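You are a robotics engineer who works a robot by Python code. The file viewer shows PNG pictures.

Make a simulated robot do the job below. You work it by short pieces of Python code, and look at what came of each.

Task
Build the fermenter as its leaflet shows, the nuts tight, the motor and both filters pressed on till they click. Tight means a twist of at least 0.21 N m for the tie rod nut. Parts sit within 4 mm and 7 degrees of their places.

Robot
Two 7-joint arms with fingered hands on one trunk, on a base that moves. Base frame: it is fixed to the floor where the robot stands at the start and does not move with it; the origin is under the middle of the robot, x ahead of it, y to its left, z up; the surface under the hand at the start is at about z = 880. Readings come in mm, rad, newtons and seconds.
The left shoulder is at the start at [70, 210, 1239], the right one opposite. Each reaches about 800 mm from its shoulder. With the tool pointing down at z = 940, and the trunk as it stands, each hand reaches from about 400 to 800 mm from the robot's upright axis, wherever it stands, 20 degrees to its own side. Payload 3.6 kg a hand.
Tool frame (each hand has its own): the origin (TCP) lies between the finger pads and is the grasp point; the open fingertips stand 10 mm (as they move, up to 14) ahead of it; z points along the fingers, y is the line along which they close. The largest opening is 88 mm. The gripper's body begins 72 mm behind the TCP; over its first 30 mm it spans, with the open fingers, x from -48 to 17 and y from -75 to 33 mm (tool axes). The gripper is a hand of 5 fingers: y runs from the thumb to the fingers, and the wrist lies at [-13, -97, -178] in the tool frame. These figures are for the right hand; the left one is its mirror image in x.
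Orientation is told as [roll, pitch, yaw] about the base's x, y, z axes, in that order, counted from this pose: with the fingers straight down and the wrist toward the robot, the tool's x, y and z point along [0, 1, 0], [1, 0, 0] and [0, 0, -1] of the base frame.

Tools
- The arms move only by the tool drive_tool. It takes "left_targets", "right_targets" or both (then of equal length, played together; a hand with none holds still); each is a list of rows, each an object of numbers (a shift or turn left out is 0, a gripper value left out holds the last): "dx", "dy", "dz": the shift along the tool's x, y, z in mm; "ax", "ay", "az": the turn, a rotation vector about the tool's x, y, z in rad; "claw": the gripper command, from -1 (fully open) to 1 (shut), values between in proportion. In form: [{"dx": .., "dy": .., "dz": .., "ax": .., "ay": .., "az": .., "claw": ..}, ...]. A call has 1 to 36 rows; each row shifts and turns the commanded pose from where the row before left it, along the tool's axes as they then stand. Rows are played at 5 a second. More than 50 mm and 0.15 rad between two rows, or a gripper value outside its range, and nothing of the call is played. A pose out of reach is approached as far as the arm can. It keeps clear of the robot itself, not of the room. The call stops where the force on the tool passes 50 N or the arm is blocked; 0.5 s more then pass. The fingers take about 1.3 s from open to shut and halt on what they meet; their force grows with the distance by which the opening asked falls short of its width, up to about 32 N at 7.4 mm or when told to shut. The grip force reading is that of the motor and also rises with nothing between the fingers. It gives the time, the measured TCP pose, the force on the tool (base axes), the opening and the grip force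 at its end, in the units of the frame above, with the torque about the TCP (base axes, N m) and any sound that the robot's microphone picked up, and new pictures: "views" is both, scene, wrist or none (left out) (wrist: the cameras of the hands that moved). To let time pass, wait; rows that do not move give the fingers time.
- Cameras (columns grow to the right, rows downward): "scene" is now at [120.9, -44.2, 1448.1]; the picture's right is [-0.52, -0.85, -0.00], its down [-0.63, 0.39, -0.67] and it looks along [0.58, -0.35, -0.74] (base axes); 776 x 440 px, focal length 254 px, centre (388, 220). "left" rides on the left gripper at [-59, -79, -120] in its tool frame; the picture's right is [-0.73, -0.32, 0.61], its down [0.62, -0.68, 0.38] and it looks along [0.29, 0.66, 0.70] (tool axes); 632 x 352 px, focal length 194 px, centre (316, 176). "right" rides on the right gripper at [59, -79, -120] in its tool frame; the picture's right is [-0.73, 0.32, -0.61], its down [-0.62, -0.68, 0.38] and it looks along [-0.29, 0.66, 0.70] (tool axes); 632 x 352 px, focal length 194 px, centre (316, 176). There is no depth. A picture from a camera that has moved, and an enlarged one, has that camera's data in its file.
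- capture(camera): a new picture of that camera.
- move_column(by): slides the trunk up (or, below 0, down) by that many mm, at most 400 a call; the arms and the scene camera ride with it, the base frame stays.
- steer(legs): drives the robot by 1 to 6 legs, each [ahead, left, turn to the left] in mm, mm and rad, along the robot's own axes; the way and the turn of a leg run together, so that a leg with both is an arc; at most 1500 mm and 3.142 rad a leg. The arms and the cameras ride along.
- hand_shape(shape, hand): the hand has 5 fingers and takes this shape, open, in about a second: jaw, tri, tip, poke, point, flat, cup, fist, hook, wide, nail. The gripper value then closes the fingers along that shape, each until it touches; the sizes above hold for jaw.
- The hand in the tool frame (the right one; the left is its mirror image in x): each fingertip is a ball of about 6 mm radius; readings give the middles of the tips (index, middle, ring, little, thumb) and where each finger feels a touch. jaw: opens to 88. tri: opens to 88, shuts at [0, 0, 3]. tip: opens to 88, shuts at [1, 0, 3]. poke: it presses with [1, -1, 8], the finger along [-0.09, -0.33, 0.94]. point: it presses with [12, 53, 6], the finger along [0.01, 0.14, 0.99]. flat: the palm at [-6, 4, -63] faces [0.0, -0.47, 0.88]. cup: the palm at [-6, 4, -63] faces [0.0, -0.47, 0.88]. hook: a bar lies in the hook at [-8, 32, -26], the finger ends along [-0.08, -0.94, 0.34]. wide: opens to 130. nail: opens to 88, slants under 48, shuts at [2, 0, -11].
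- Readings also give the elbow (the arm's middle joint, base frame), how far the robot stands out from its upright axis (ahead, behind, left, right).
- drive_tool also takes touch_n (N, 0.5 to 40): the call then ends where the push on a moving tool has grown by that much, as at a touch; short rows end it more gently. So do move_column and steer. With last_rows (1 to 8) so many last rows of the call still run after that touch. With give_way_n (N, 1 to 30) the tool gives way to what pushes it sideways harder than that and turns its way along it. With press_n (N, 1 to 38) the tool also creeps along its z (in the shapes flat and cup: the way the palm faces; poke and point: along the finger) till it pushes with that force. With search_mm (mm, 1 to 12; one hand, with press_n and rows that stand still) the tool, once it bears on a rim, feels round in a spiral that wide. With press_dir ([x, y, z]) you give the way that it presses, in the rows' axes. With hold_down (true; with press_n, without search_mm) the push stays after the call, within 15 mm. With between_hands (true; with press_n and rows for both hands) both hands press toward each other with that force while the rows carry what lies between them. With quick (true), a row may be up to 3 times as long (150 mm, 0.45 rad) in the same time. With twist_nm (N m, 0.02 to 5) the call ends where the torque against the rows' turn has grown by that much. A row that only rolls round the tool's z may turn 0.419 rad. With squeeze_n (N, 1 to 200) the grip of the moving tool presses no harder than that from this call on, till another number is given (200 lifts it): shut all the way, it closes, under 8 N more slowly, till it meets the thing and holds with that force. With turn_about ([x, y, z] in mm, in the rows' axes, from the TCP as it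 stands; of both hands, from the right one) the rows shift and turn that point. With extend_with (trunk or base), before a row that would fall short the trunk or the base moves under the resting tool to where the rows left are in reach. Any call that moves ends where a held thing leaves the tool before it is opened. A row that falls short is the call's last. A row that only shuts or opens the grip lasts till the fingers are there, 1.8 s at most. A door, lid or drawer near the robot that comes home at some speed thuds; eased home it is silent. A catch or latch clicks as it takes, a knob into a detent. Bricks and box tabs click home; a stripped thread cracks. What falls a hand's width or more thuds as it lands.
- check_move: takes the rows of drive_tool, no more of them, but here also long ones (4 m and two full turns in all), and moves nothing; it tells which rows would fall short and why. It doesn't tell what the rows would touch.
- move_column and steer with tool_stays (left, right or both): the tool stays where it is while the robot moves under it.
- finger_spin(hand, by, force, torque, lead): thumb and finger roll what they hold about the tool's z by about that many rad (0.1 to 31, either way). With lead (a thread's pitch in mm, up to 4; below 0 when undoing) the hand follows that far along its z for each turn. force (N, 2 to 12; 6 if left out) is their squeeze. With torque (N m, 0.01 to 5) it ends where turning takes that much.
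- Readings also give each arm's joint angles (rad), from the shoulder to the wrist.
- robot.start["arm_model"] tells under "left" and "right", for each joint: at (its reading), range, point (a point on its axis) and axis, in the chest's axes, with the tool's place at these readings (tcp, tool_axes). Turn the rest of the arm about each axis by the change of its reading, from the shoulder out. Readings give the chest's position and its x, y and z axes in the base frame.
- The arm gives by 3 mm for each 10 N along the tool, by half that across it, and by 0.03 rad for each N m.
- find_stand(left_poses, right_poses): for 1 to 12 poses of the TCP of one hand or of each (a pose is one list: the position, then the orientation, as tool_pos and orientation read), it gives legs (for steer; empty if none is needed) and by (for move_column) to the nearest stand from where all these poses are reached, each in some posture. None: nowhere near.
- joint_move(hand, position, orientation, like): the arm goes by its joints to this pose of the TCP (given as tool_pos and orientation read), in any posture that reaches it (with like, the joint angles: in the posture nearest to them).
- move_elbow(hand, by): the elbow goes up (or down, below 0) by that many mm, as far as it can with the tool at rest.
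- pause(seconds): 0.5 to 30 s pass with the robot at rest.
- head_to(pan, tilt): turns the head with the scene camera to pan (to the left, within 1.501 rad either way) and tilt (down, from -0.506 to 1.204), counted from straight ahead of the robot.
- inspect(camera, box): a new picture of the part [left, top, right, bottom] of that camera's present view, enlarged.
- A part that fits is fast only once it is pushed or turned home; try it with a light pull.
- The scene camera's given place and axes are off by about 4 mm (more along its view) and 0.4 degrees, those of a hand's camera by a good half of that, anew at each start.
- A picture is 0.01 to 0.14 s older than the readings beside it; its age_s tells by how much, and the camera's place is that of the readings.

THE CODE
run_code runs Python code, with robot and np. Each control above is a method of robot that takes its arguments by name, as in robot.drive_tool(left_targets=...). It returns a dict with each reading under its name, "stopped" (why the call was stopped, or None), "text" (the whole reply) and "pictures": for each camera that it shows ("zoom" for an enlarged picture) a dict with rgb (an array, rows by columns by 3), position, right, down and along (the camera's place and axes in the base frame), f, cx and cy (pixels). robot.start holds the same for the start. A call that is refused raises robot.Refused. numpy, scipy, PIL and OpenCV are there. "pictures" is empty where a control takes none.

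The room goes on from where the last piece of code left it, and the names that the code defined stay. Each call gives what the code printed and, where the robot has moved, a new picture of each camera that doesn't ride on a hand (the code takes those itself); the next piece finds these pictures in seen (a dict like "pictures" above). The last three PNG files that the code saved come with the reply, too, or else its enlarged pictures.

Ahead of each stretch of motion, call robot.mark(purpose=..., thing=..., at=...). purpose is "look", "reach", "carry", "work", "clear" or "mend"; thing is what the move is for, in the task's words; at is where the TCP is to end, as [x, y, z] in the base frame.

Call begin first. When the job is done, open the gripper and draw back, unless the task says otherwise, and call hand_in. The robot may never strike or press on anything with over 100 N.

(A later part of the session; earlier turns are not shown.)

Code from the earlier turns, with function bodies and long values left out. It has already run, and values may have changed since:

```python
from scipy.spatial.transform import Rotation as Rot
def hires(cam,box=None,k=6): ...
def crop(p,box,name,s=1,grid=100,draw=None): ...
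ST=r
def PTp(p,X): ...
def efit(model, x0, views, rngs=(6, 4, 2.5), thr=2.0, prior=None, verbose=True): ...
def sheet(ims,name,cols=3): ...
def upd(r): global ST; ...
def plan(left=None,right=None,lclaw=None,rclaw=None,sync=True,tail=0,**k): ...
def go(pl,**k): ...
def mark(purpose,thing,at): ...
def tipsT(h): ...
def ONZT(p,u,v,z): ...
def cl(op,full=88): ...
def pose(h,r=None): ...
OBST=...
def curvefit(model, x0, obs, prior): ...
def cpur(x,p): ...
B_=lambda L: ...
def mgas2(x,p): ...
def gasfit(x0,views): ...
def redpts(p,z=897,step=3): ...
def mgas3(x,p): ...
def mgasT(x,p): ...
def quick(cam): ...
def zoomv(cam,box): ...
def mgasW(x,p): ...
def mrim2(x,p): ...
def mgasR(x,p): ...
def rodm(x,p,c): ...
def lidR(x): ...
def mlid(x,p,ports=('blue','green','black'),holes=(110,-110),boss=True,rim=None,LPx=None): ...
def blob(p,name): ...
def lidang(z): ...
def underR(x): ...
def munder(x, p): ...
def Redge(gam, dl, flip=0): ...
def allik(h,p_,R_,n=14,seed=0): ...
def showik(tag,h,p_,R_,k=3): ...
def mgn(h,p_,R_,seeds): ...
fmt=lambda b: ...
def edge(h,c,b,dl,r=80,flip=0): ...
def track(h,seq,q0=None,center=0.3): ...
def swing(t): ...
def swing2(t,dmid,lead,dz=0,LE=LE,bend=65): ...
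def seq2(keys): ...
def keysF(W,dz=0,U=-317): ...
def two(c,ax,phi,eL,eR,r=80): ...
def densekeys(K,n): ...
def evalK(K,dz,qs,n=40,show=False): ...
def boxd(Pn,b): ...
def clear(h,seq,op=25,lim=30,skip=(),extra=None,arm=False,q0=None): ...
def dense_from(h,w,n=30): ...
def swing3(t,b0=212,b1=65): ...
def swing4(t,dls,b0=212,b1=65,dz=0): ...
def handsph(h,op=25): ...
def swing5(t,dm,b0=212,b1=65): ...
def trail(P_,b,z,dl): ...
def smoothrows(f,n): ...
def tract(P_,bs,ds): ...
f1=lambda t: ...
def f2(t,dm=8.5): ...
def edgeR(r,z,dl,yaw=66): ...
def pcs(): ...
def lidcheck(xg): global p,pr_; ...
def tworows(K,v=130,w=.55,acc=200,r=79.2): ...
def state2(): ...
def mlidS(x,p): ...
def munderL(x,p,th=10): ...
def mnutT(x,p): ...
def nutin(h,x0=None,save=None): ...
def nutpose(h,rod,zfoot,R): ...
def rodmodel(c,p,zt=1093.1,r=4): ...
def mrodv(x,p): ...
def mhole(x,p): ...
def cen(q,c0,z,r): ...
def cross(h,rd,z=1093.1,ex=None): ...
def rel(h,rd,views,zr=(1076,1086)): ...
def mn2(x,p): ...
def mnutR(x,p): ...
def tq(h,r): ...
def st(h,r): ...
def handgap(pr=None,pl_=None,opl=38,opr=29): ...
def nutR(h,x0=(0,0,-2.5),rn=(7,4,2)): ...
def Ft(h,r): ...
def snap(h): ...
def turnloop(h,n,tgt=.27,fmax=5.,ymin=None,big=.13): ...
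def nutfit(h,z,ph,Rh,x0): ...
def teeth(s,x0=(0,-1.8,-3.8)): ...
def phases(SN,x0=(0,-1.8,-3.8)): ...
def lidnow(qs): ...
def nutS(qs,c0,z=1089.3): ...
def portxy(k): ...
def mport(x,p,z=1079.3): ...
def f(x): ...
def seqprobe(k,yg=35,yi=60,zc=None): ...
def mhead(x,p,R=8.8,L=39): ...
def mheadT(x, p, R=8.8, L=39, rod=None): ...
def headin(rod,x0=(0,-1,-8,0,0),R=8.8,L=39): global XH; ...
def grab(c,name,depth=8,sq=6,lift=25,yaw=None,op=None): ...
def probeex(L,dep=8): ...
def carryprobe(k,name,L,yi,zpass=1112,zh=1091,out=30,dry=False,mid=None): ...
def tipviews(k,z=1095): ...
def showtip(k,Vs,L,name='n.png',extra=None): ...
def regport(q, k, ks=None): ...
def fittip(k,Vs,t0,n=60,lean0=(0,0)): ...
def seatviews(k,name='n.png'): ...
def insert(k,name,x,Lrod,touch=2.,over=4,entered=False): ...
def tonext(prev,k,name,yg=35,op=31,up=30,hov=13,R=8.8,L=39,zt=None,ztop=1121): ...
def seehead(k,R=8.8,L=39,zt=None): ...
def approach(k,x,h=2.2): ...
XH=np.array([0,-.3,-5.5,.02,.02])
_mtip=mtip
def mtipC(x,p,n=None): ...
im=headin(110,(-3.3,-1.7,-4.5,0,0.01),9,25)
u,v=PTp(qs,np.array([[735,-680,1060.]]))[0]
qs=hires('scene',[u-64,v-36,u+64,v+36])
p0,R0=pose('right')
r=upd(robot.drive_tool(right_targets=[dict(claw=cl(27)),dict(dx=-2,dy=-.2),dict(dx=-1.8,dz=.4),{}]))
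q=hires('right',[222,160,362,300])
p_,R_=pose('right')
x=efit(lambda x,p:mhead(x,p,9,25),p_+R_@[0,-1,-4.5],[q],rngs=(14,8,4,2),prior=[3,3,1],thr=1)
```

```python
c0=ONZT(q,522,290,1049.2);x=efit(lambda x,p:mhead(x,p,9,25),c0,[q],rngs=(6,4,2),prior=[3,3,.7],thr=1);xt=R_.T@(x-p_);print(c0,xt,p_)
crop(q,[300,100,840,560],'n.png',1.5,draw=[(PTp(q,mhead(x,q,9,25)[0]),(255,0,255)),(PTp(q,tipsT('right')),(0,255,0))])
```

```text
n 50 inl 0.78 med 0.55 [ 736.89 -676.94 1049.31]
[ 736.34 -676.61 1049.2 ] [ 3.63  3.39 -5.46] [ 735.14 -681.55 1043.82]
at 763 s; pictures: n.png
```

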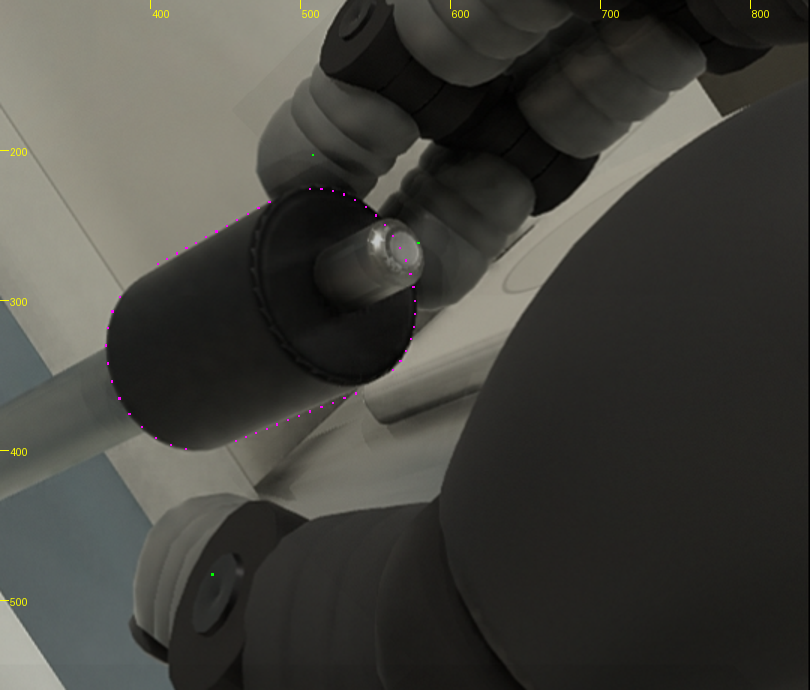

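```python
p0,R0=pose('right');mark('reach','black sparger',p0+R0@[3,3,0])
r=upd(robot.drive_tool(right_targets=[dict(dx=1.6,dy=1.6,dz=-.3),dict(dx=1.4,dy=1.4,dz=-.3),{},dict(claw=1),{}],squeeze_n=6));st('right',r)
p0,R0=pose('right');mark('carry','black sparger',p0+[0,0,25])
r=upd(robot.drive_tool(**plan(right=[(p0+[0,0,25],R0)],v=50,acc=150)));st('right',r);print(ST['right_touch'])
im=headin(None,(0,-1.3,-4.6,0,0.),9,25);sheet([im],'n.png')
```

```text
tq 0.040 F [ 0.6 -0.   0.1] w 10.0 gf 6.0 yaw 22.3 [[6.9, 11.3, 3.6], [-7.0, 9.6, 2.8], [-21.0, -6.0, -52.2], [-0.6, -12.9, 2.3]] None
  tq 0.020 F [ 0.7 -0.   0.1] w 10.6 gf 5.8 yaw 22.3 [[7.2, 12.2, 2.8], [-7.0, 9.6, 2.8], [-20.9, -5.1, -54.8], [-0.6, -12.9, 2.3]] None
[[6.0, 7.7, 2.3], [-3.7, 6.4, 3.0], None, None, [0.1, -9.2, 2.8]]
  n 35 inl 0.89 med 0.38 [ 1.25 -0.83 -6.12  0.13  0.01]
 lean deg [7.31 0.55] [[7.2, 12.2, 2.8], [-7.0, 9.6, 2.8], [-0.6, -12.9, 2.3]]
at 767 s; pictures: scene, n.png
```

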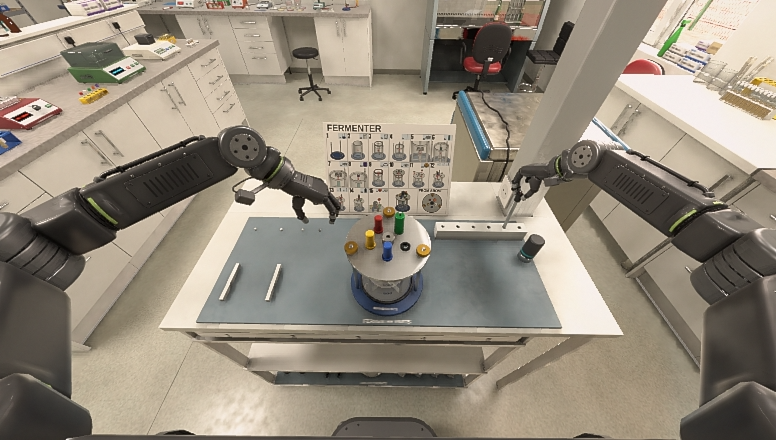

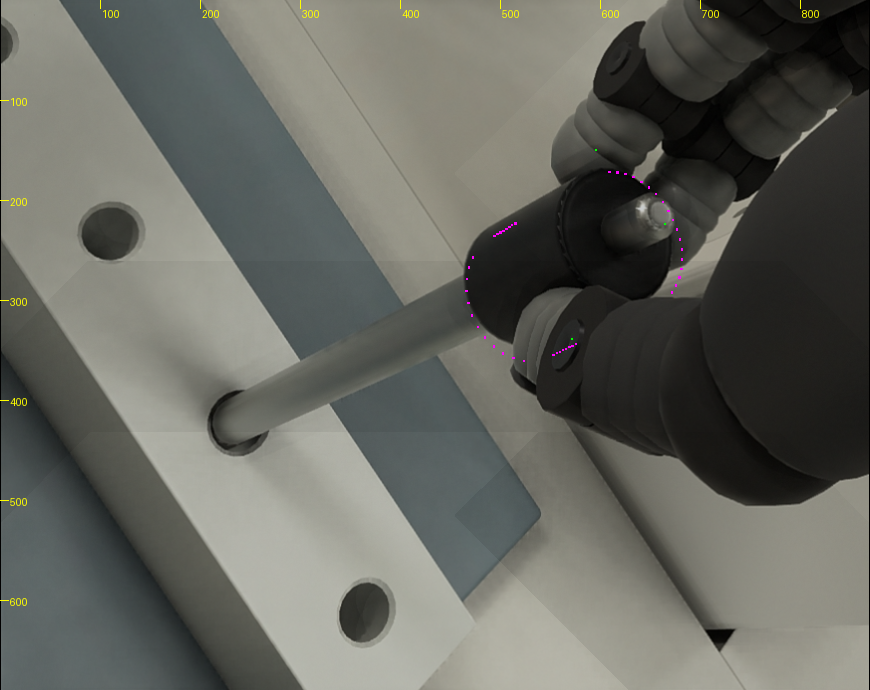

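```python
im=headin(110,(1.8,0.3,-4.6,0.02,-.01),9,25);im.save('m.png')
if abs(XH[0]-1.8)<1.5 and np.abs(XH[3:]).max()<.06:
    pl,g,good=carryprobe('black','black sparger',161,58,zpass=1112,zh=1088,mid=(670,-560))
    if good:
        mark('carry','black sparger',g[0]);r=go(pl);OBST.pop('black')
        im=headin(120,XH,9,25);ph,Rh=pose('right');Ri=Rh@Rot.from_rotvec([XH[3],XH[4],0]).as_matrix();t0=ph+Rh@XH[:3]+Ri[:,2]*162;print(t0,-Ri[:2,2])
        Vs=tipviews('black',1092);x=fittip('black',Vs,t0,lean0=-Ri[:2,2])
```

```text
n 61 inl 0.98 med 0.22 [ 1.61  0.33 -3.23  0.05 -0.01]
 lean deg [ 2.72 -0.48] [[7.2, 12.2, 2.8], [-7.0, 9.6, 2.8], [-0.6, -12.9, 2.3]]
16
right clear {'lid': (7.3, 32, [0.0, -1.0, 153.0]), 'rack': (-21.9, 0, [0.0, -1.0, 153.0])} of 33 ik err 0 margin 0.31
gap 137
t 771.6 stopped: None
  right [ 549.57 -352.95 1244.22] [-0.13  0.3  57.82] F [-0.14 -0.25 -0.7 ] M [-0.01  0.03  0.  ] w 10.5 gf 5.5 q [ 1.68  0.73 -1.38  2.01  1.56 -1.16  0.32]
  > right_touch: [[6.1, 8.4, 2.9], [-4.2, 5.9, 3.3], -, -, [1.3, -9.6, 3.6]]
  > right joints allow a turn about the tool's z of: [2.443, -1.396]
  n 59 inl 0.97 med 0.18 [ 1.67  0.56 -3.04  0.04  0.  ]
 lean deg [2.42 0.06] [[7.2, 12.2, 2.8], [-7.0, 9.0, 3.2], [-0.6, -12.9, 2.3]]
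[ 544.53 -358.18 1085.43] [0.02 0.04]
  reg scene [ 0.14 -0.18] 30
  reg left [1.68 0.62] 32
  reg right [-0.18 -0.66] 29
  n 99 inl 0.75 med 0.55 [ 545.43 -356.38 1086.35    0.1     0.06]
tip - port [-3.65 -1.66] height 7.0493639200262805 lean deg (top toward +w,+u) [5.77 3.57]
at 772 s; pictures: scene, m.png, n.png
```

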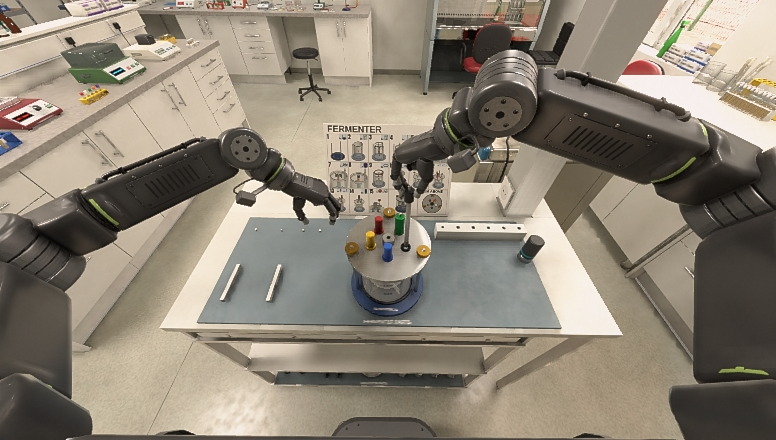

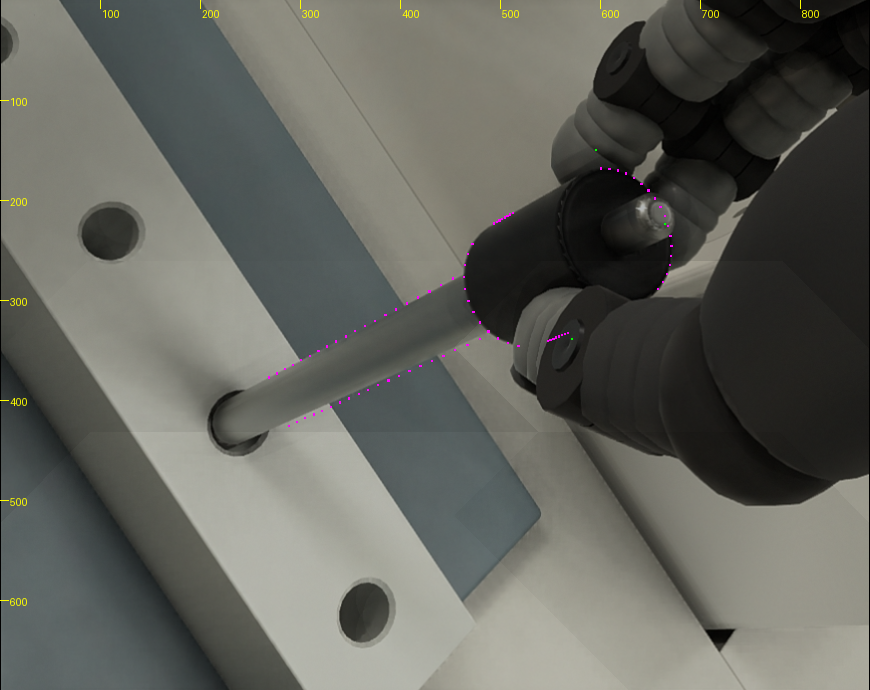

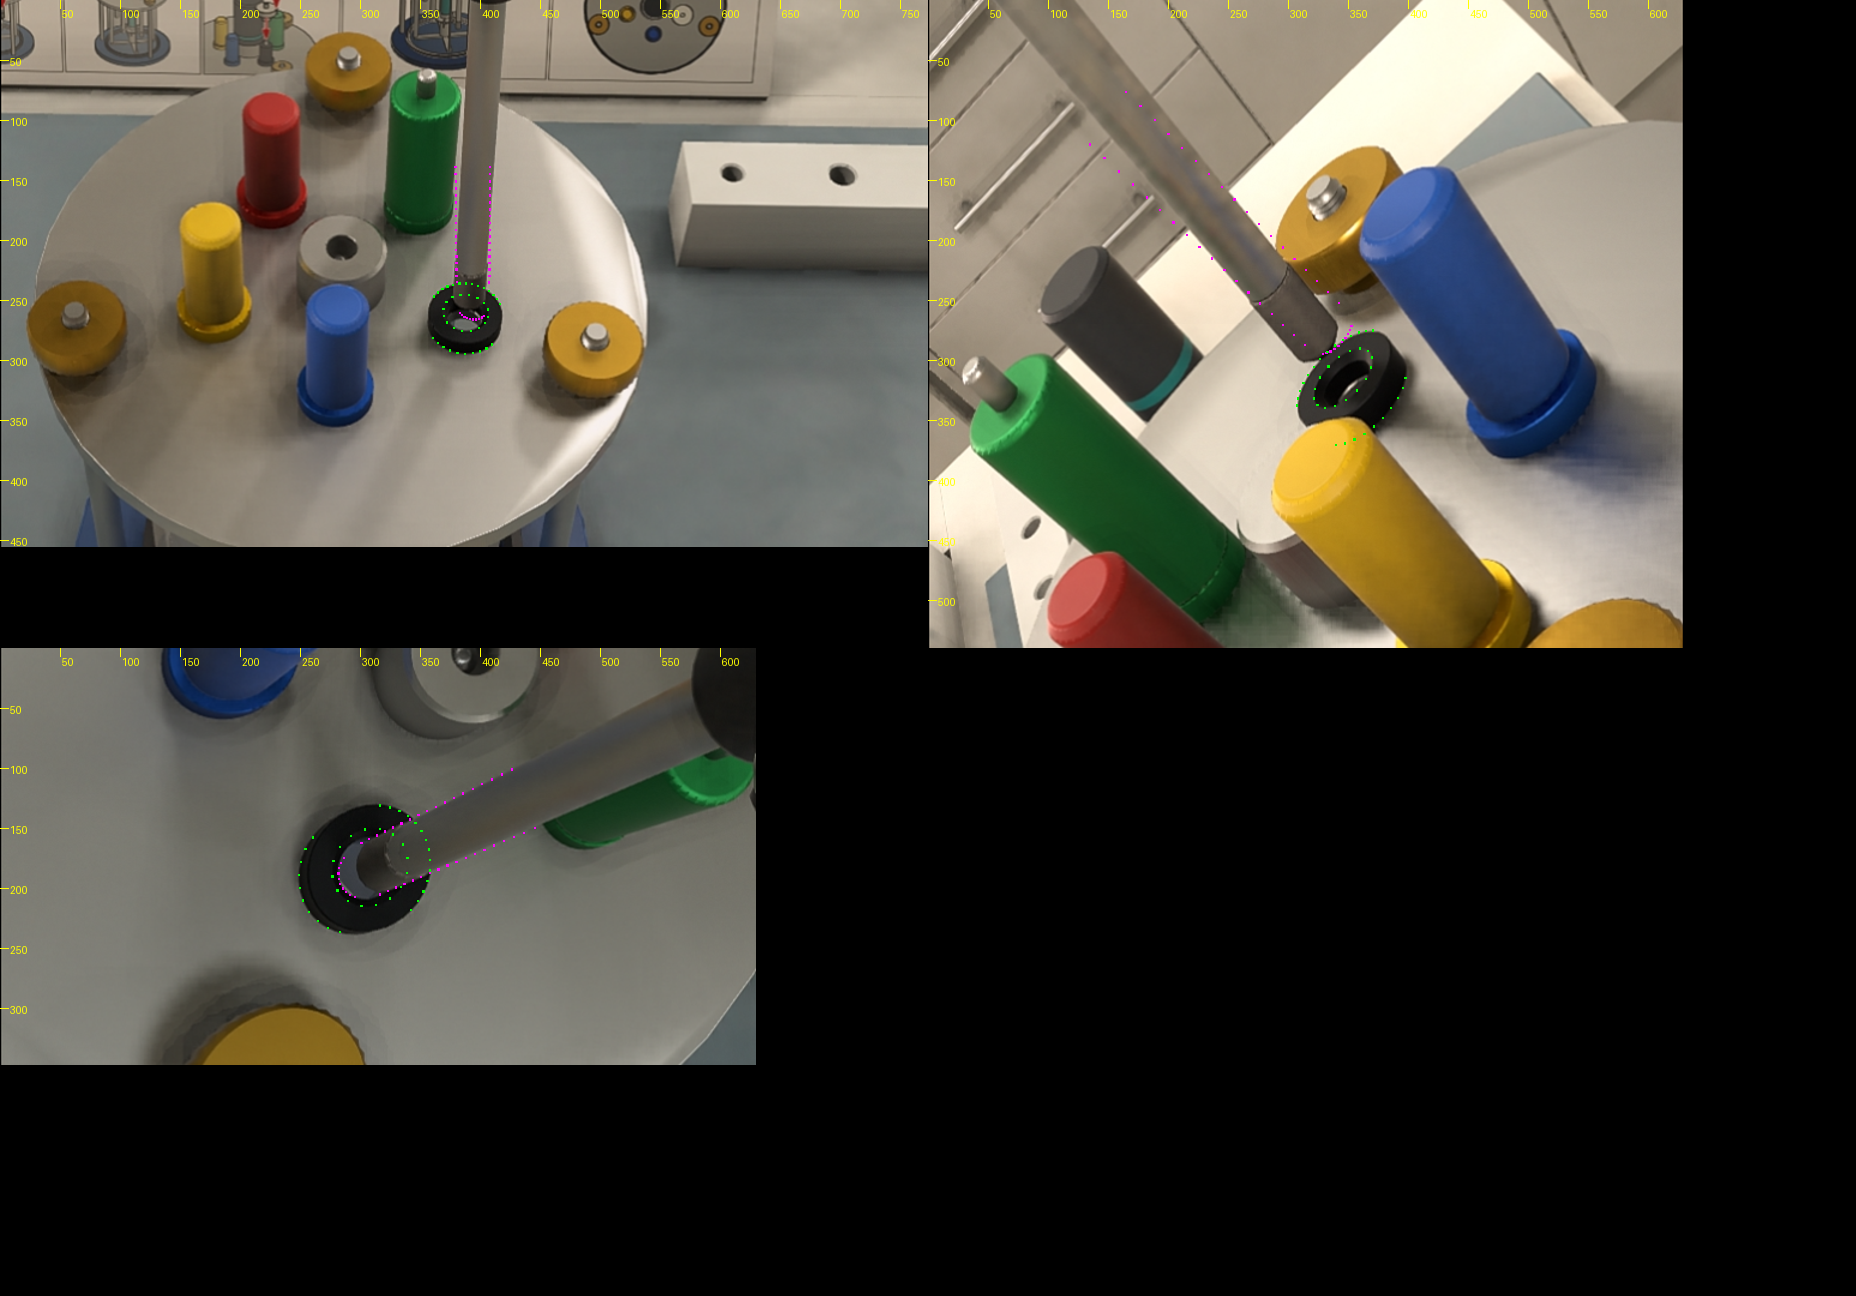

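```python
mtip=lambda x,p,n=60:_mtip(x,p,n,4.5)
x=fittip('black',Vs,[548.6,-355.3,1088],lean0=(.01,.02))
```

```text
reg scene [ 0.14 -0.18] 30
  reg left [1.68 0.62] 32
  reg right [-0.18 -0.66] 29
  n 122 inl 0.92 med 0.40 [ 548.05 -355.62 1087.16    0.01    0.03]
tip - port [-1.02 -0.9 ] height 7.859680034001485 lean deg (top toward +w,+u) [0.43 1.92]
at 772 s; pictures: n.png
```

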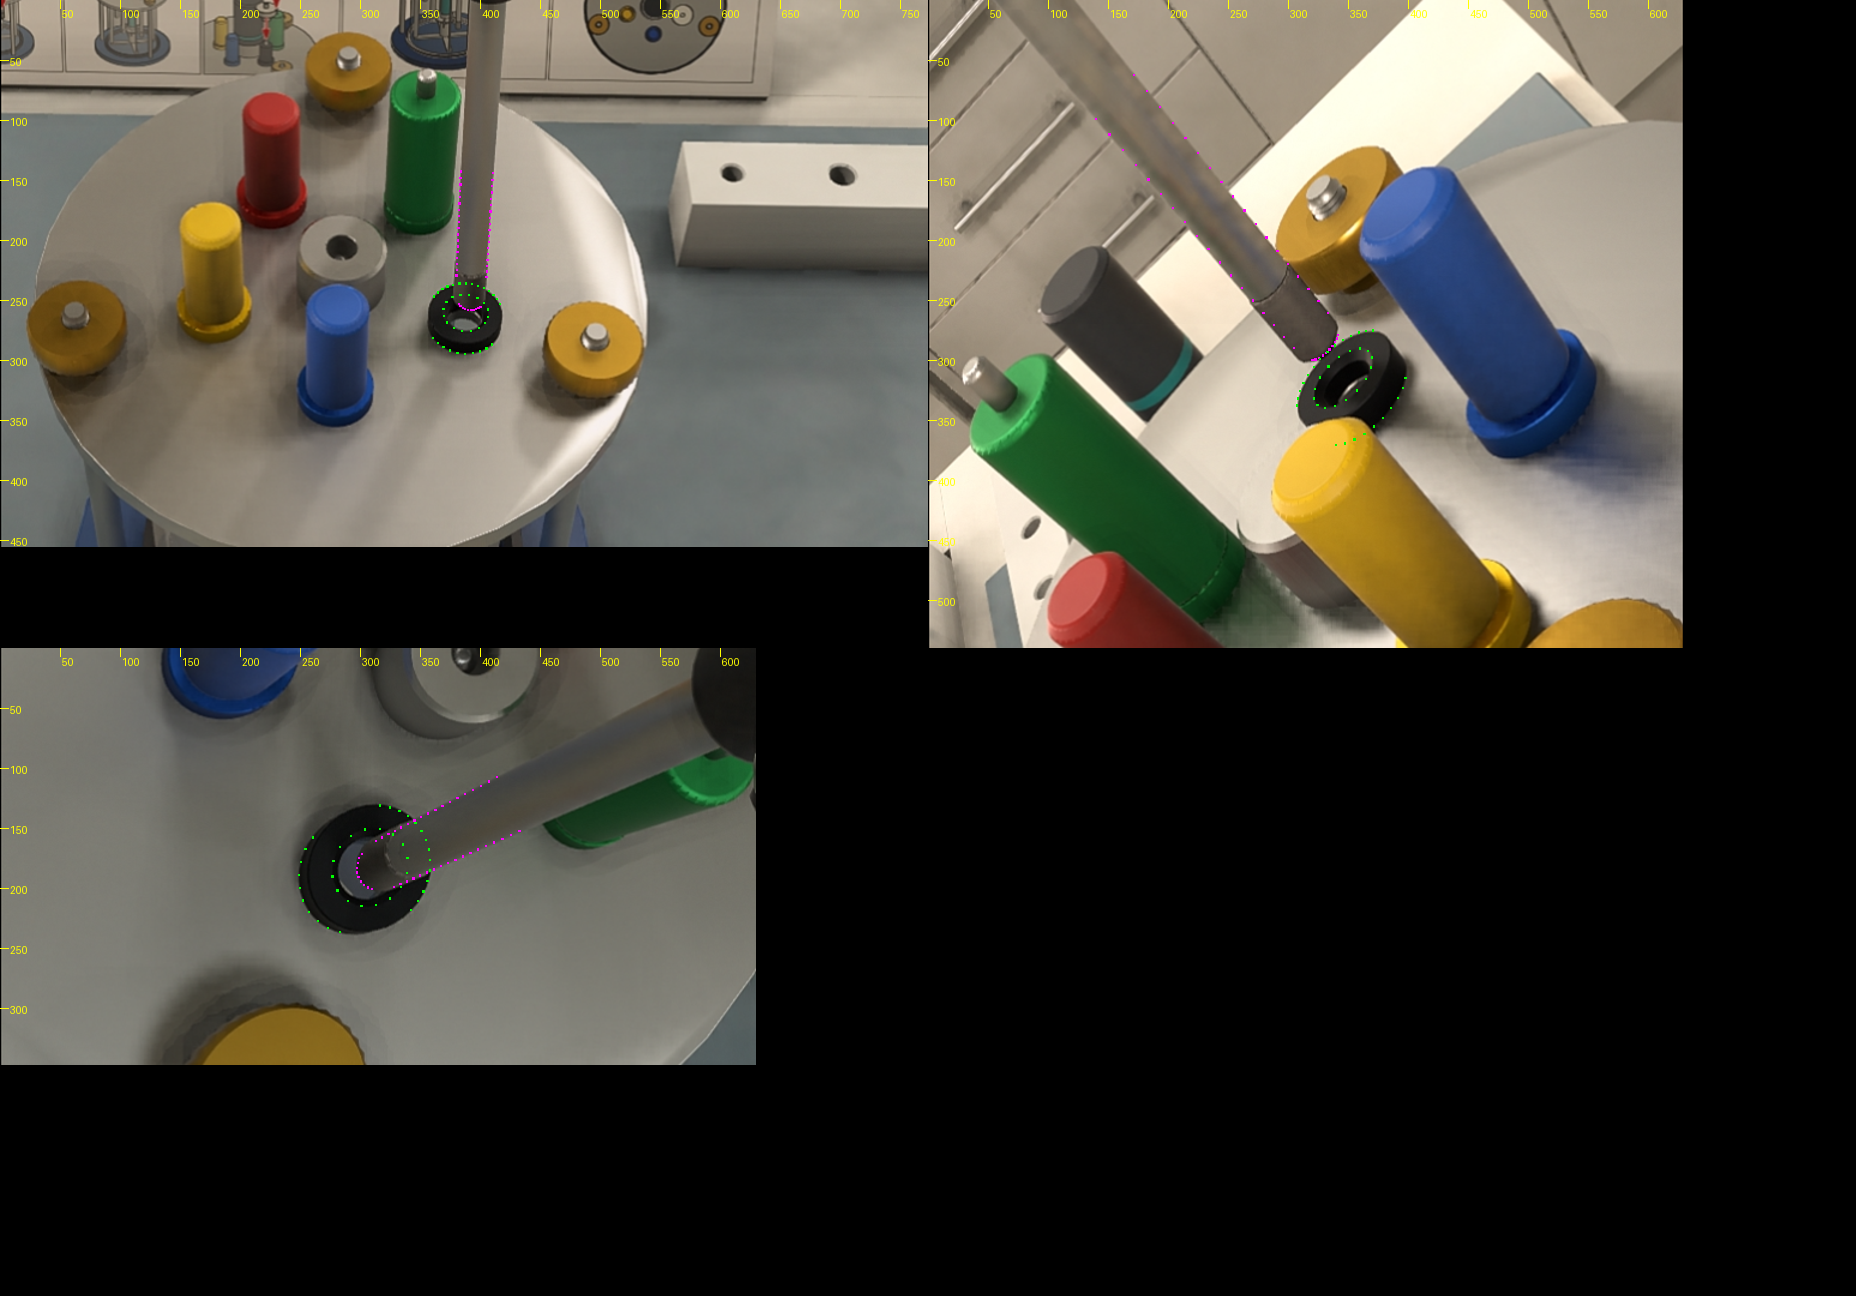

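```python
x=approach('black',x,2.5)
if np.linalg.norm(x[:2]-portxy('black'))<1.3 and x[2]>1079.3 and np.abs(x[3:]).max()<.06:
    r=insert('black','black sparger',x,135);seatviews('black','m.png')
```

```text
tq 0.010 F [-0.4  1.2  1.1] w 10.8 gf 6.2 yaw 57.9 [[7.2, 12.2, 2.8], [-8.3, 8.9, 3.2], [-21.2, -4.4, -55.1], [-0.6, -12.5, 2.2]] None
  reg scene [ 0.1  -0.14] 30
  reg left [1.68 0.71] 28
  reg right [0.56 0.19] 29
  n 124 inl 0.93 med 0.34 [ 547.84 -356.3  1082.54    0.02    0.04]
tip - port [-1.23 -1.58] height 3.2413868981382166 lean deg (top toward +w,+u) [0.86 2.38]
at 773 s; pictures: scene, n.png
```

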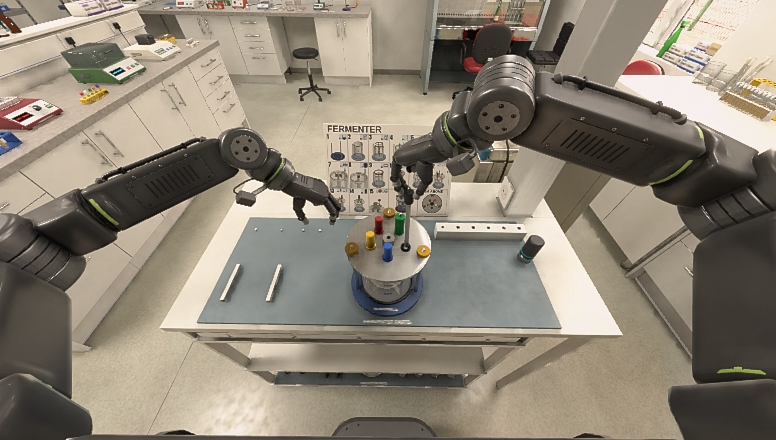

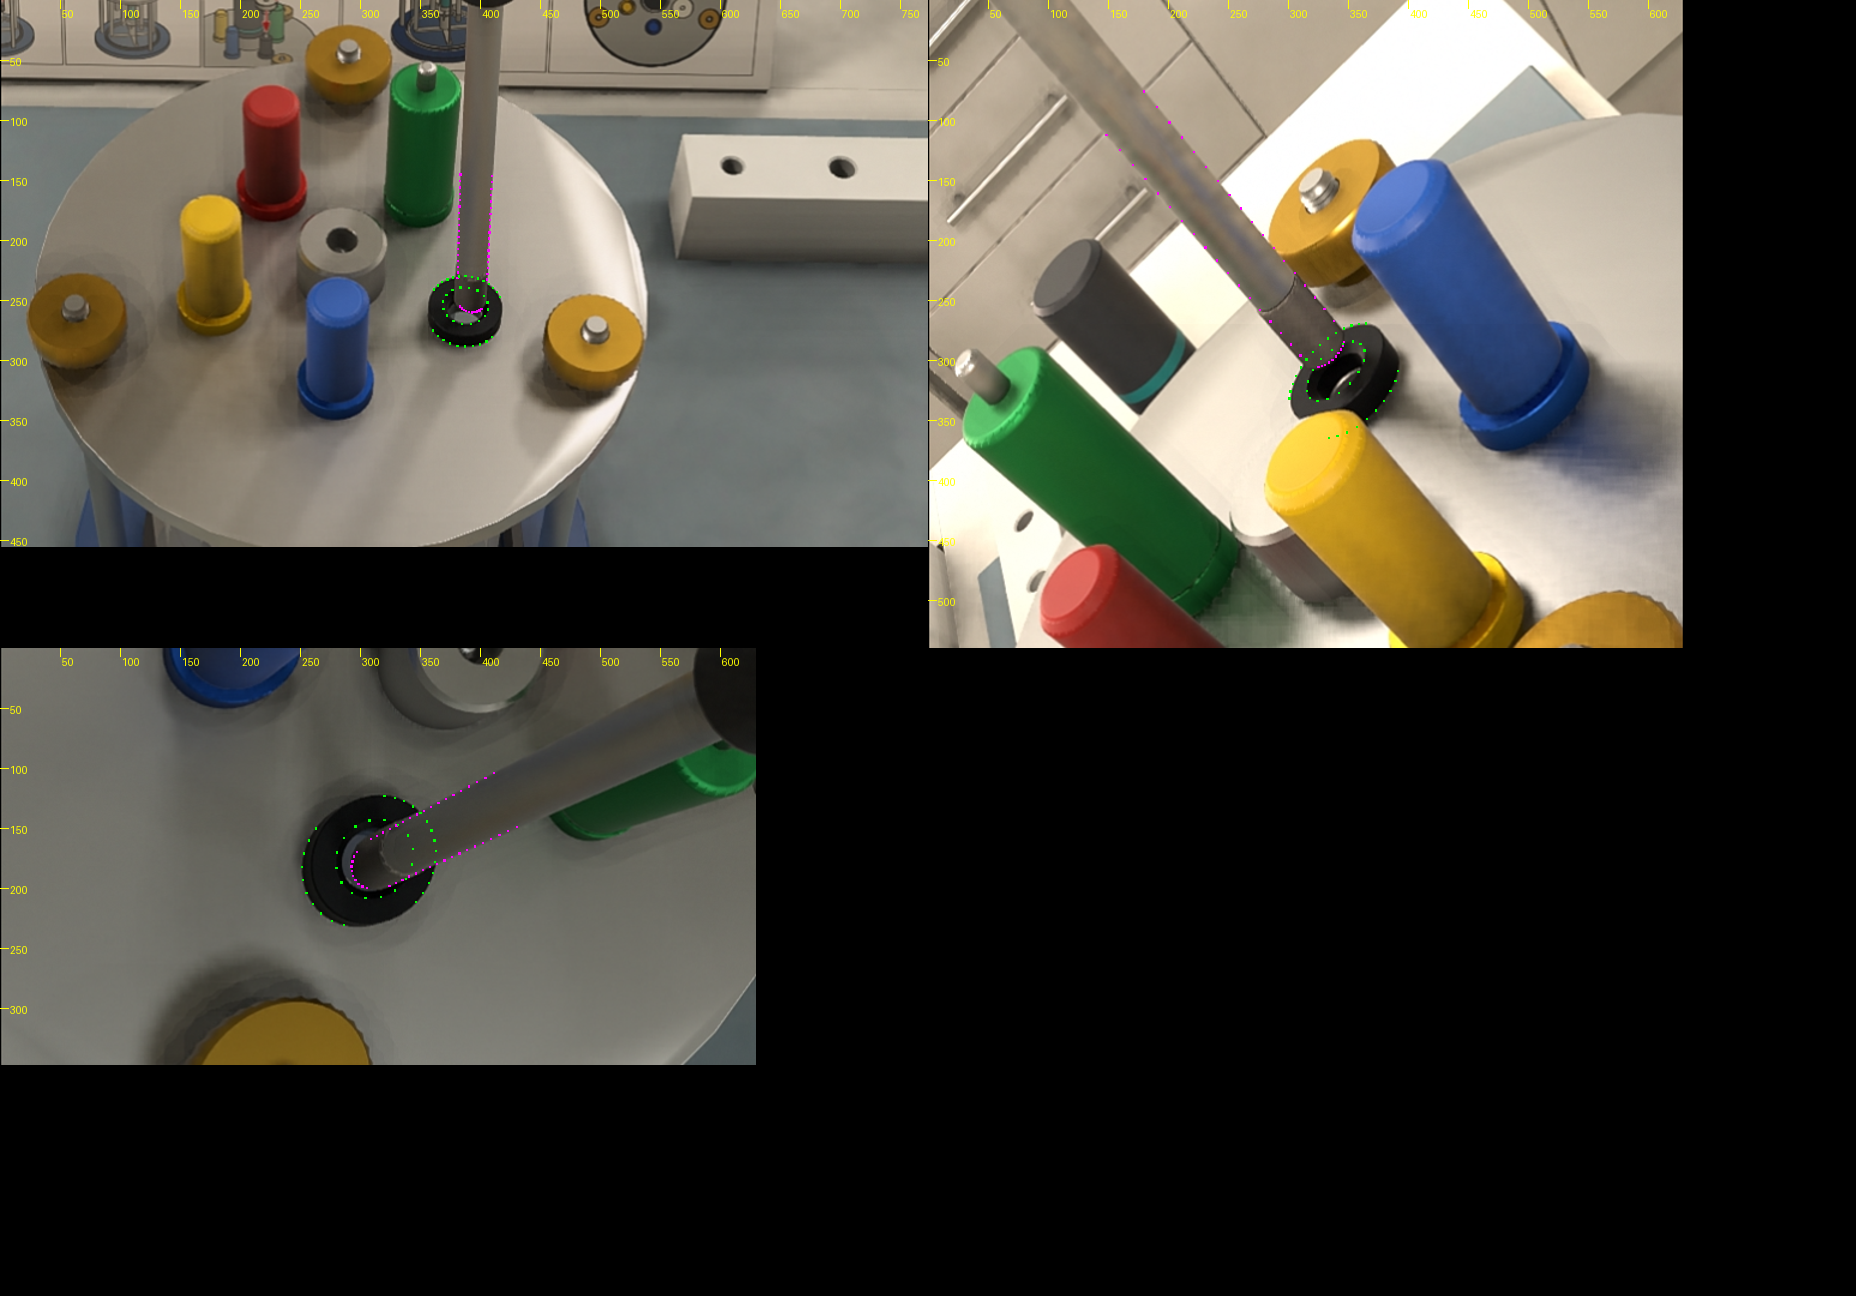

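```python
x=approach('black',x,1.8)
if np.linalg.norm(x[:2]-portxy('black'))<1.3 and x[2]>1079.3 and np.abs(x[3:]).max()<.07:
    r=insert('black','black sparger',x,135);seatviews('black','m.png')
```

```text
tq -0.050 F [ 0.1 -0.4 -0.2] w 10.9 gf 5.9 yaw 57.9 [[7.2, 12.2, 2.8], [-7.7, 10.5, 3.0], [-21.2, -4.4, -55.1], [0.8, -11.8, 2.1]] None
  reg scene [ 0.18 -0.12] 32
  reg left [1.65 0.71] 30
  reg right [ 0.81 -0.36] 24
  n 115 inl 0.90 med 0.31 [ 549.25 -355.09 1081.13    0.02    0.04]
tip - port [ 0.18 -0.37] height 1.8300485372644744 lean deg (top toward +w,+u) [1.09 2.52]
t 782.0 stopped: stopped in row 24 (right hand): the force on the tool changed by as much as was asked; the commanded pose now lies on the row's line, as far along as the tool got
  right [ 549.51 -356.24 1103.33] [-0.25  0.31 57.92] F [0.73 0.   1.1 ] M [ 0.01 -0.03  0.02] w 11.4 gf 6.0 q [ 1.41  0.77 -1.53  2.06  1.22 -0.95  0.35]
  > right_touch: [[5.8, 9.0, 2.6], [-4.7, 7.4, 5.7], -, -, [2.2, -7.6, 1.6]]
  > right joints allow a turn about the tool's z of: [2.793, -1.92]
  > stopped in row 24 (right hand): the force on the tool changed by as much as was asked; the commanded pose now lies on the row's line, as far along as the tool got
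rows 25 went 135.35055421478478 expected 136.83004853726447
at 782 s; pictures: scene, n.png, m.png
```

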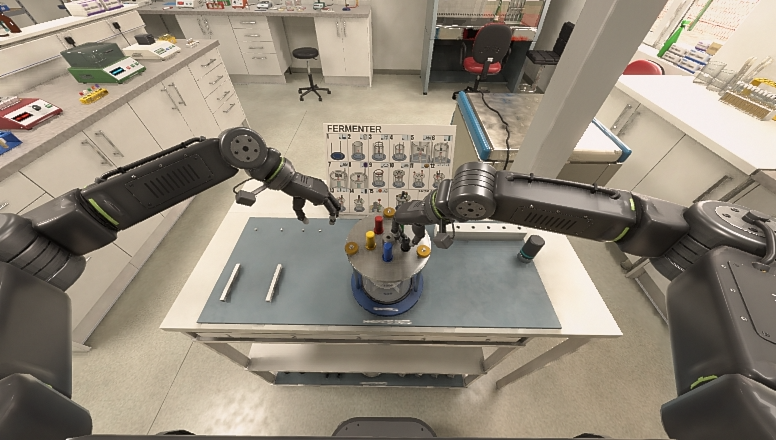

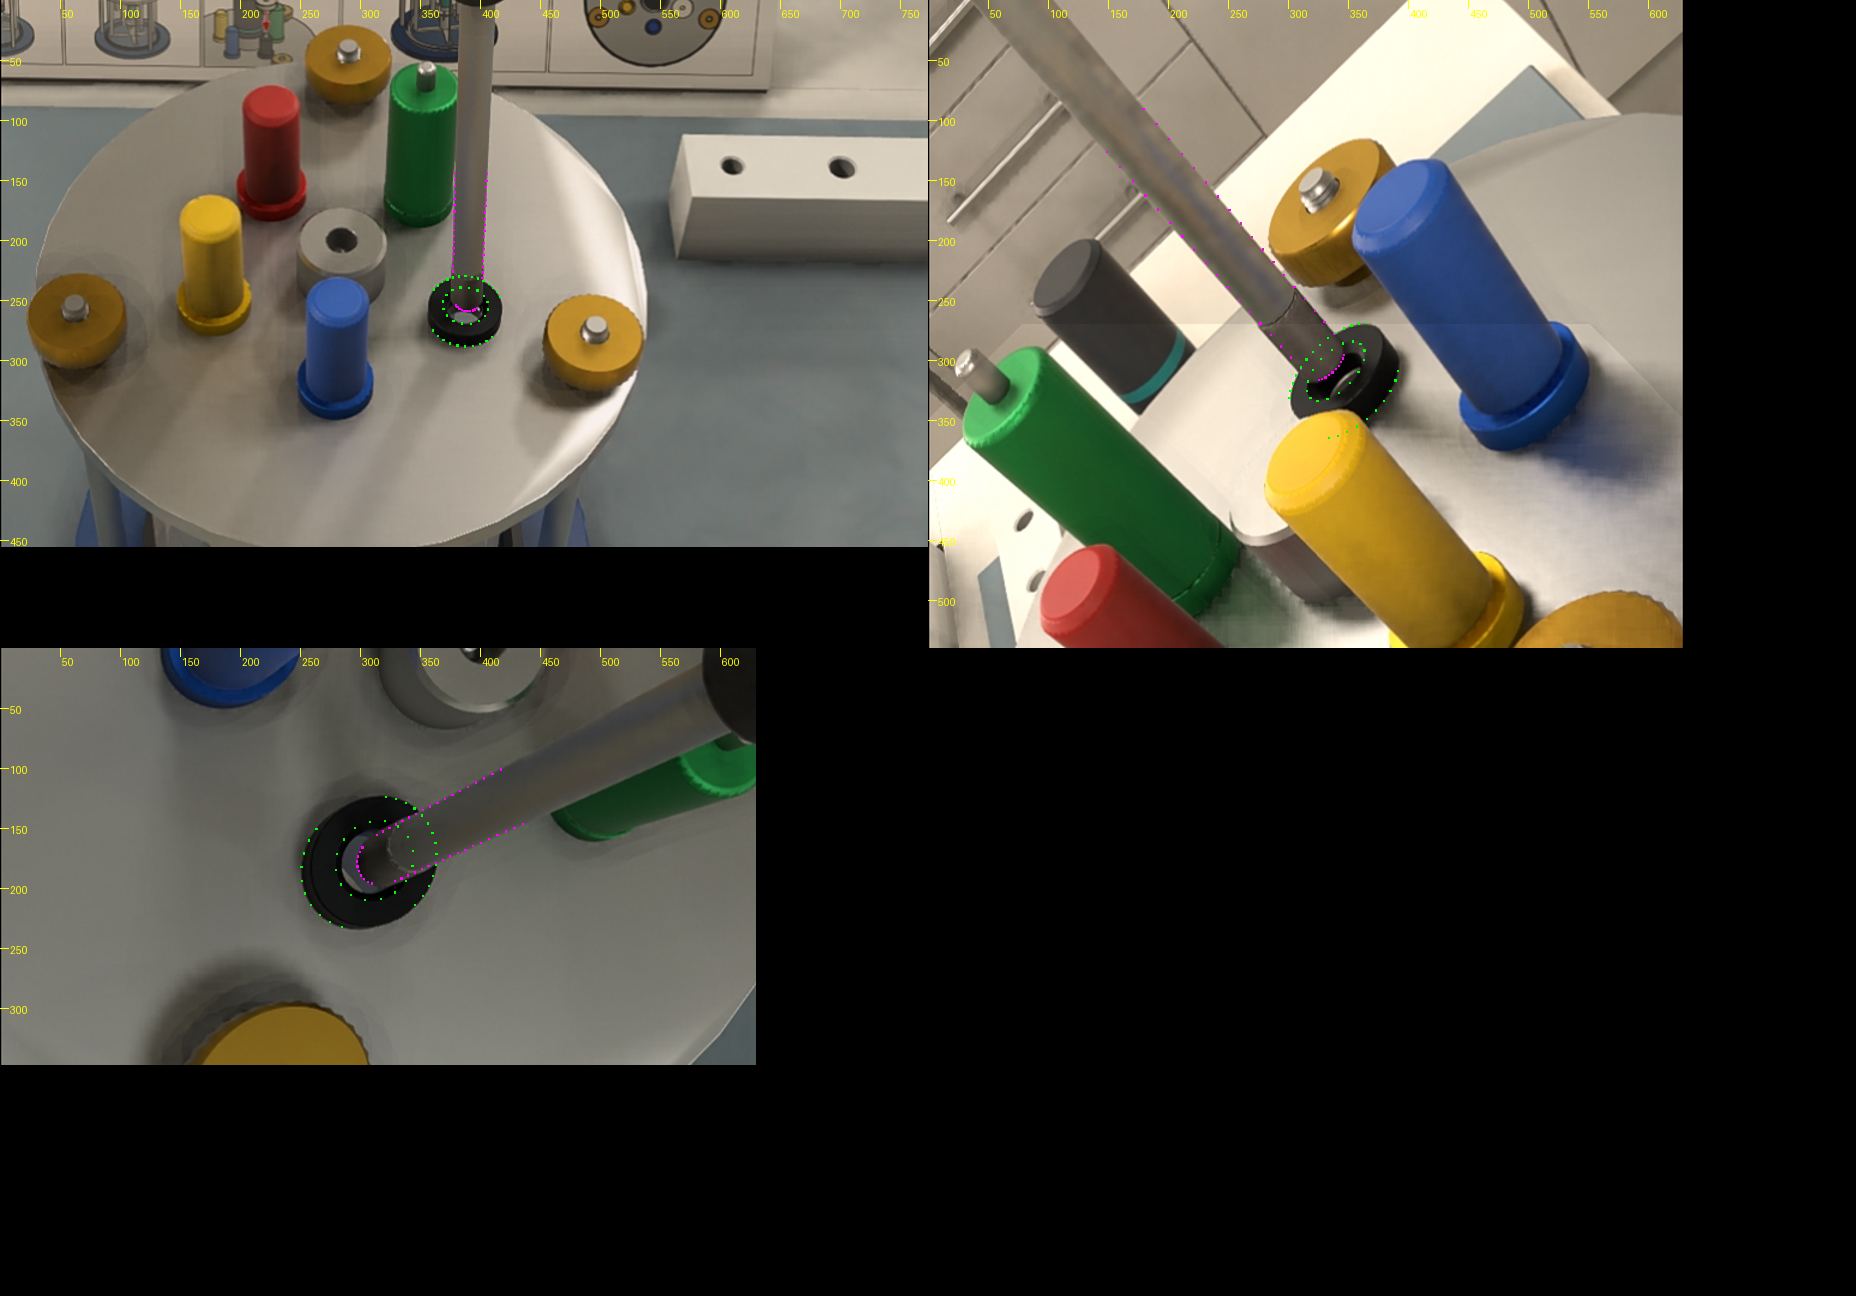

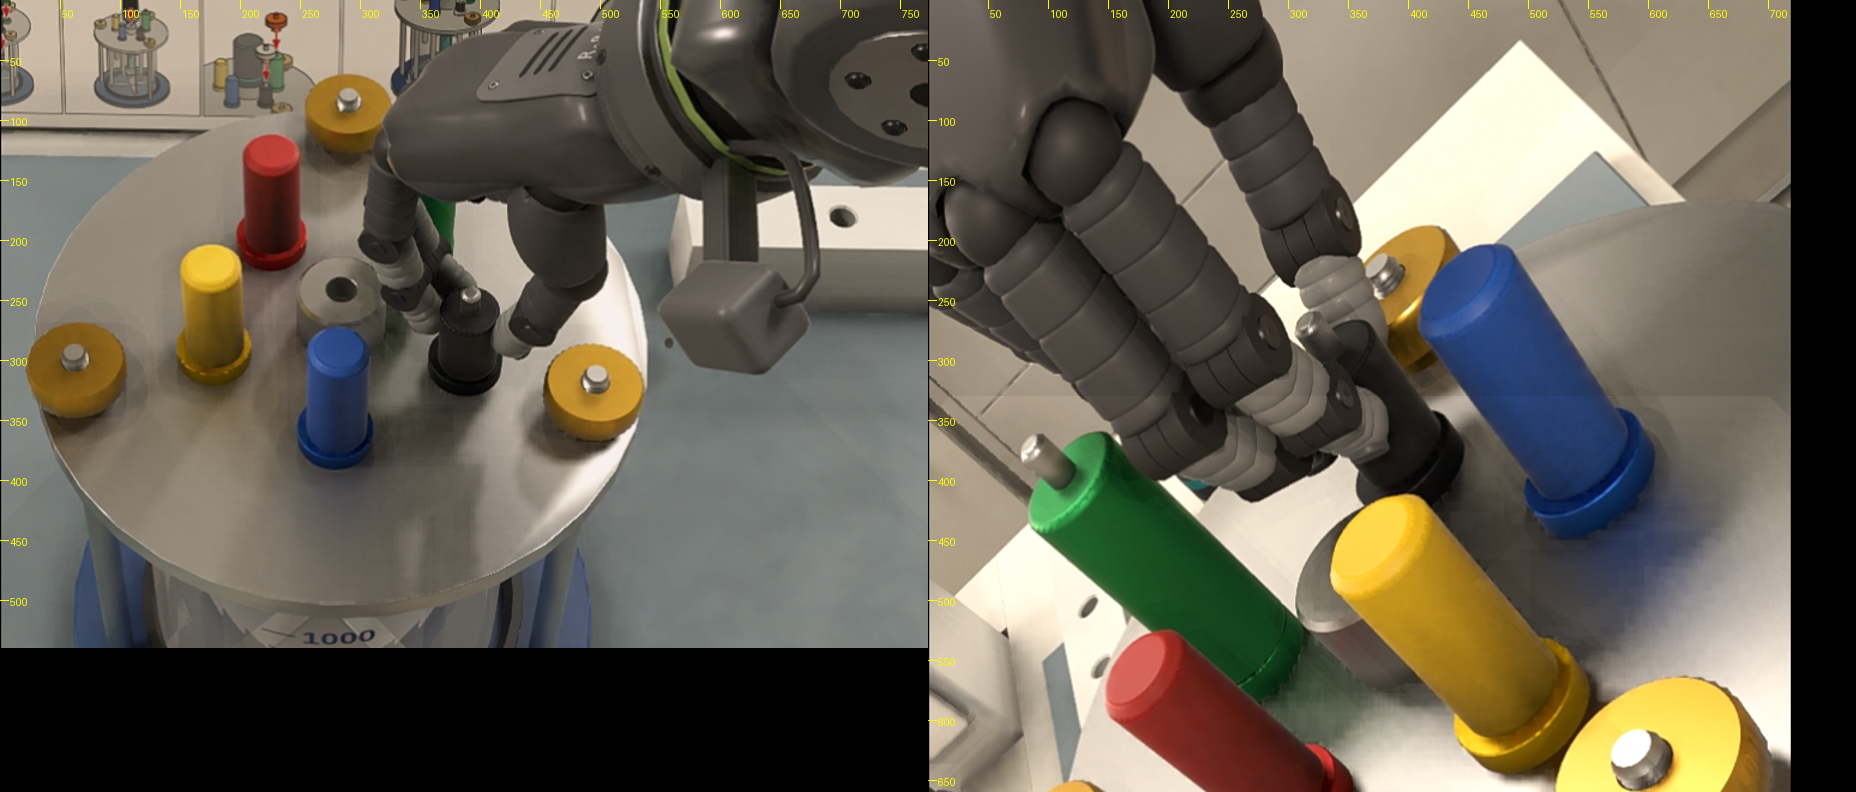

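```python
qs=quick('scene');u,v=PTp(qs,np.array([[654.4,-734.6,935.]]))[0];qm=hires('scene',[u-64,v-36,u+64,v+36])
ql=hires('scene',[322,180,455,216])
sheet([crop(qm,[270,90,520,360],None,3),crop(ql,[0,50,480,400],None,2)],'n.png',2)
```

```text
at 782 s; pictures: n.png
```

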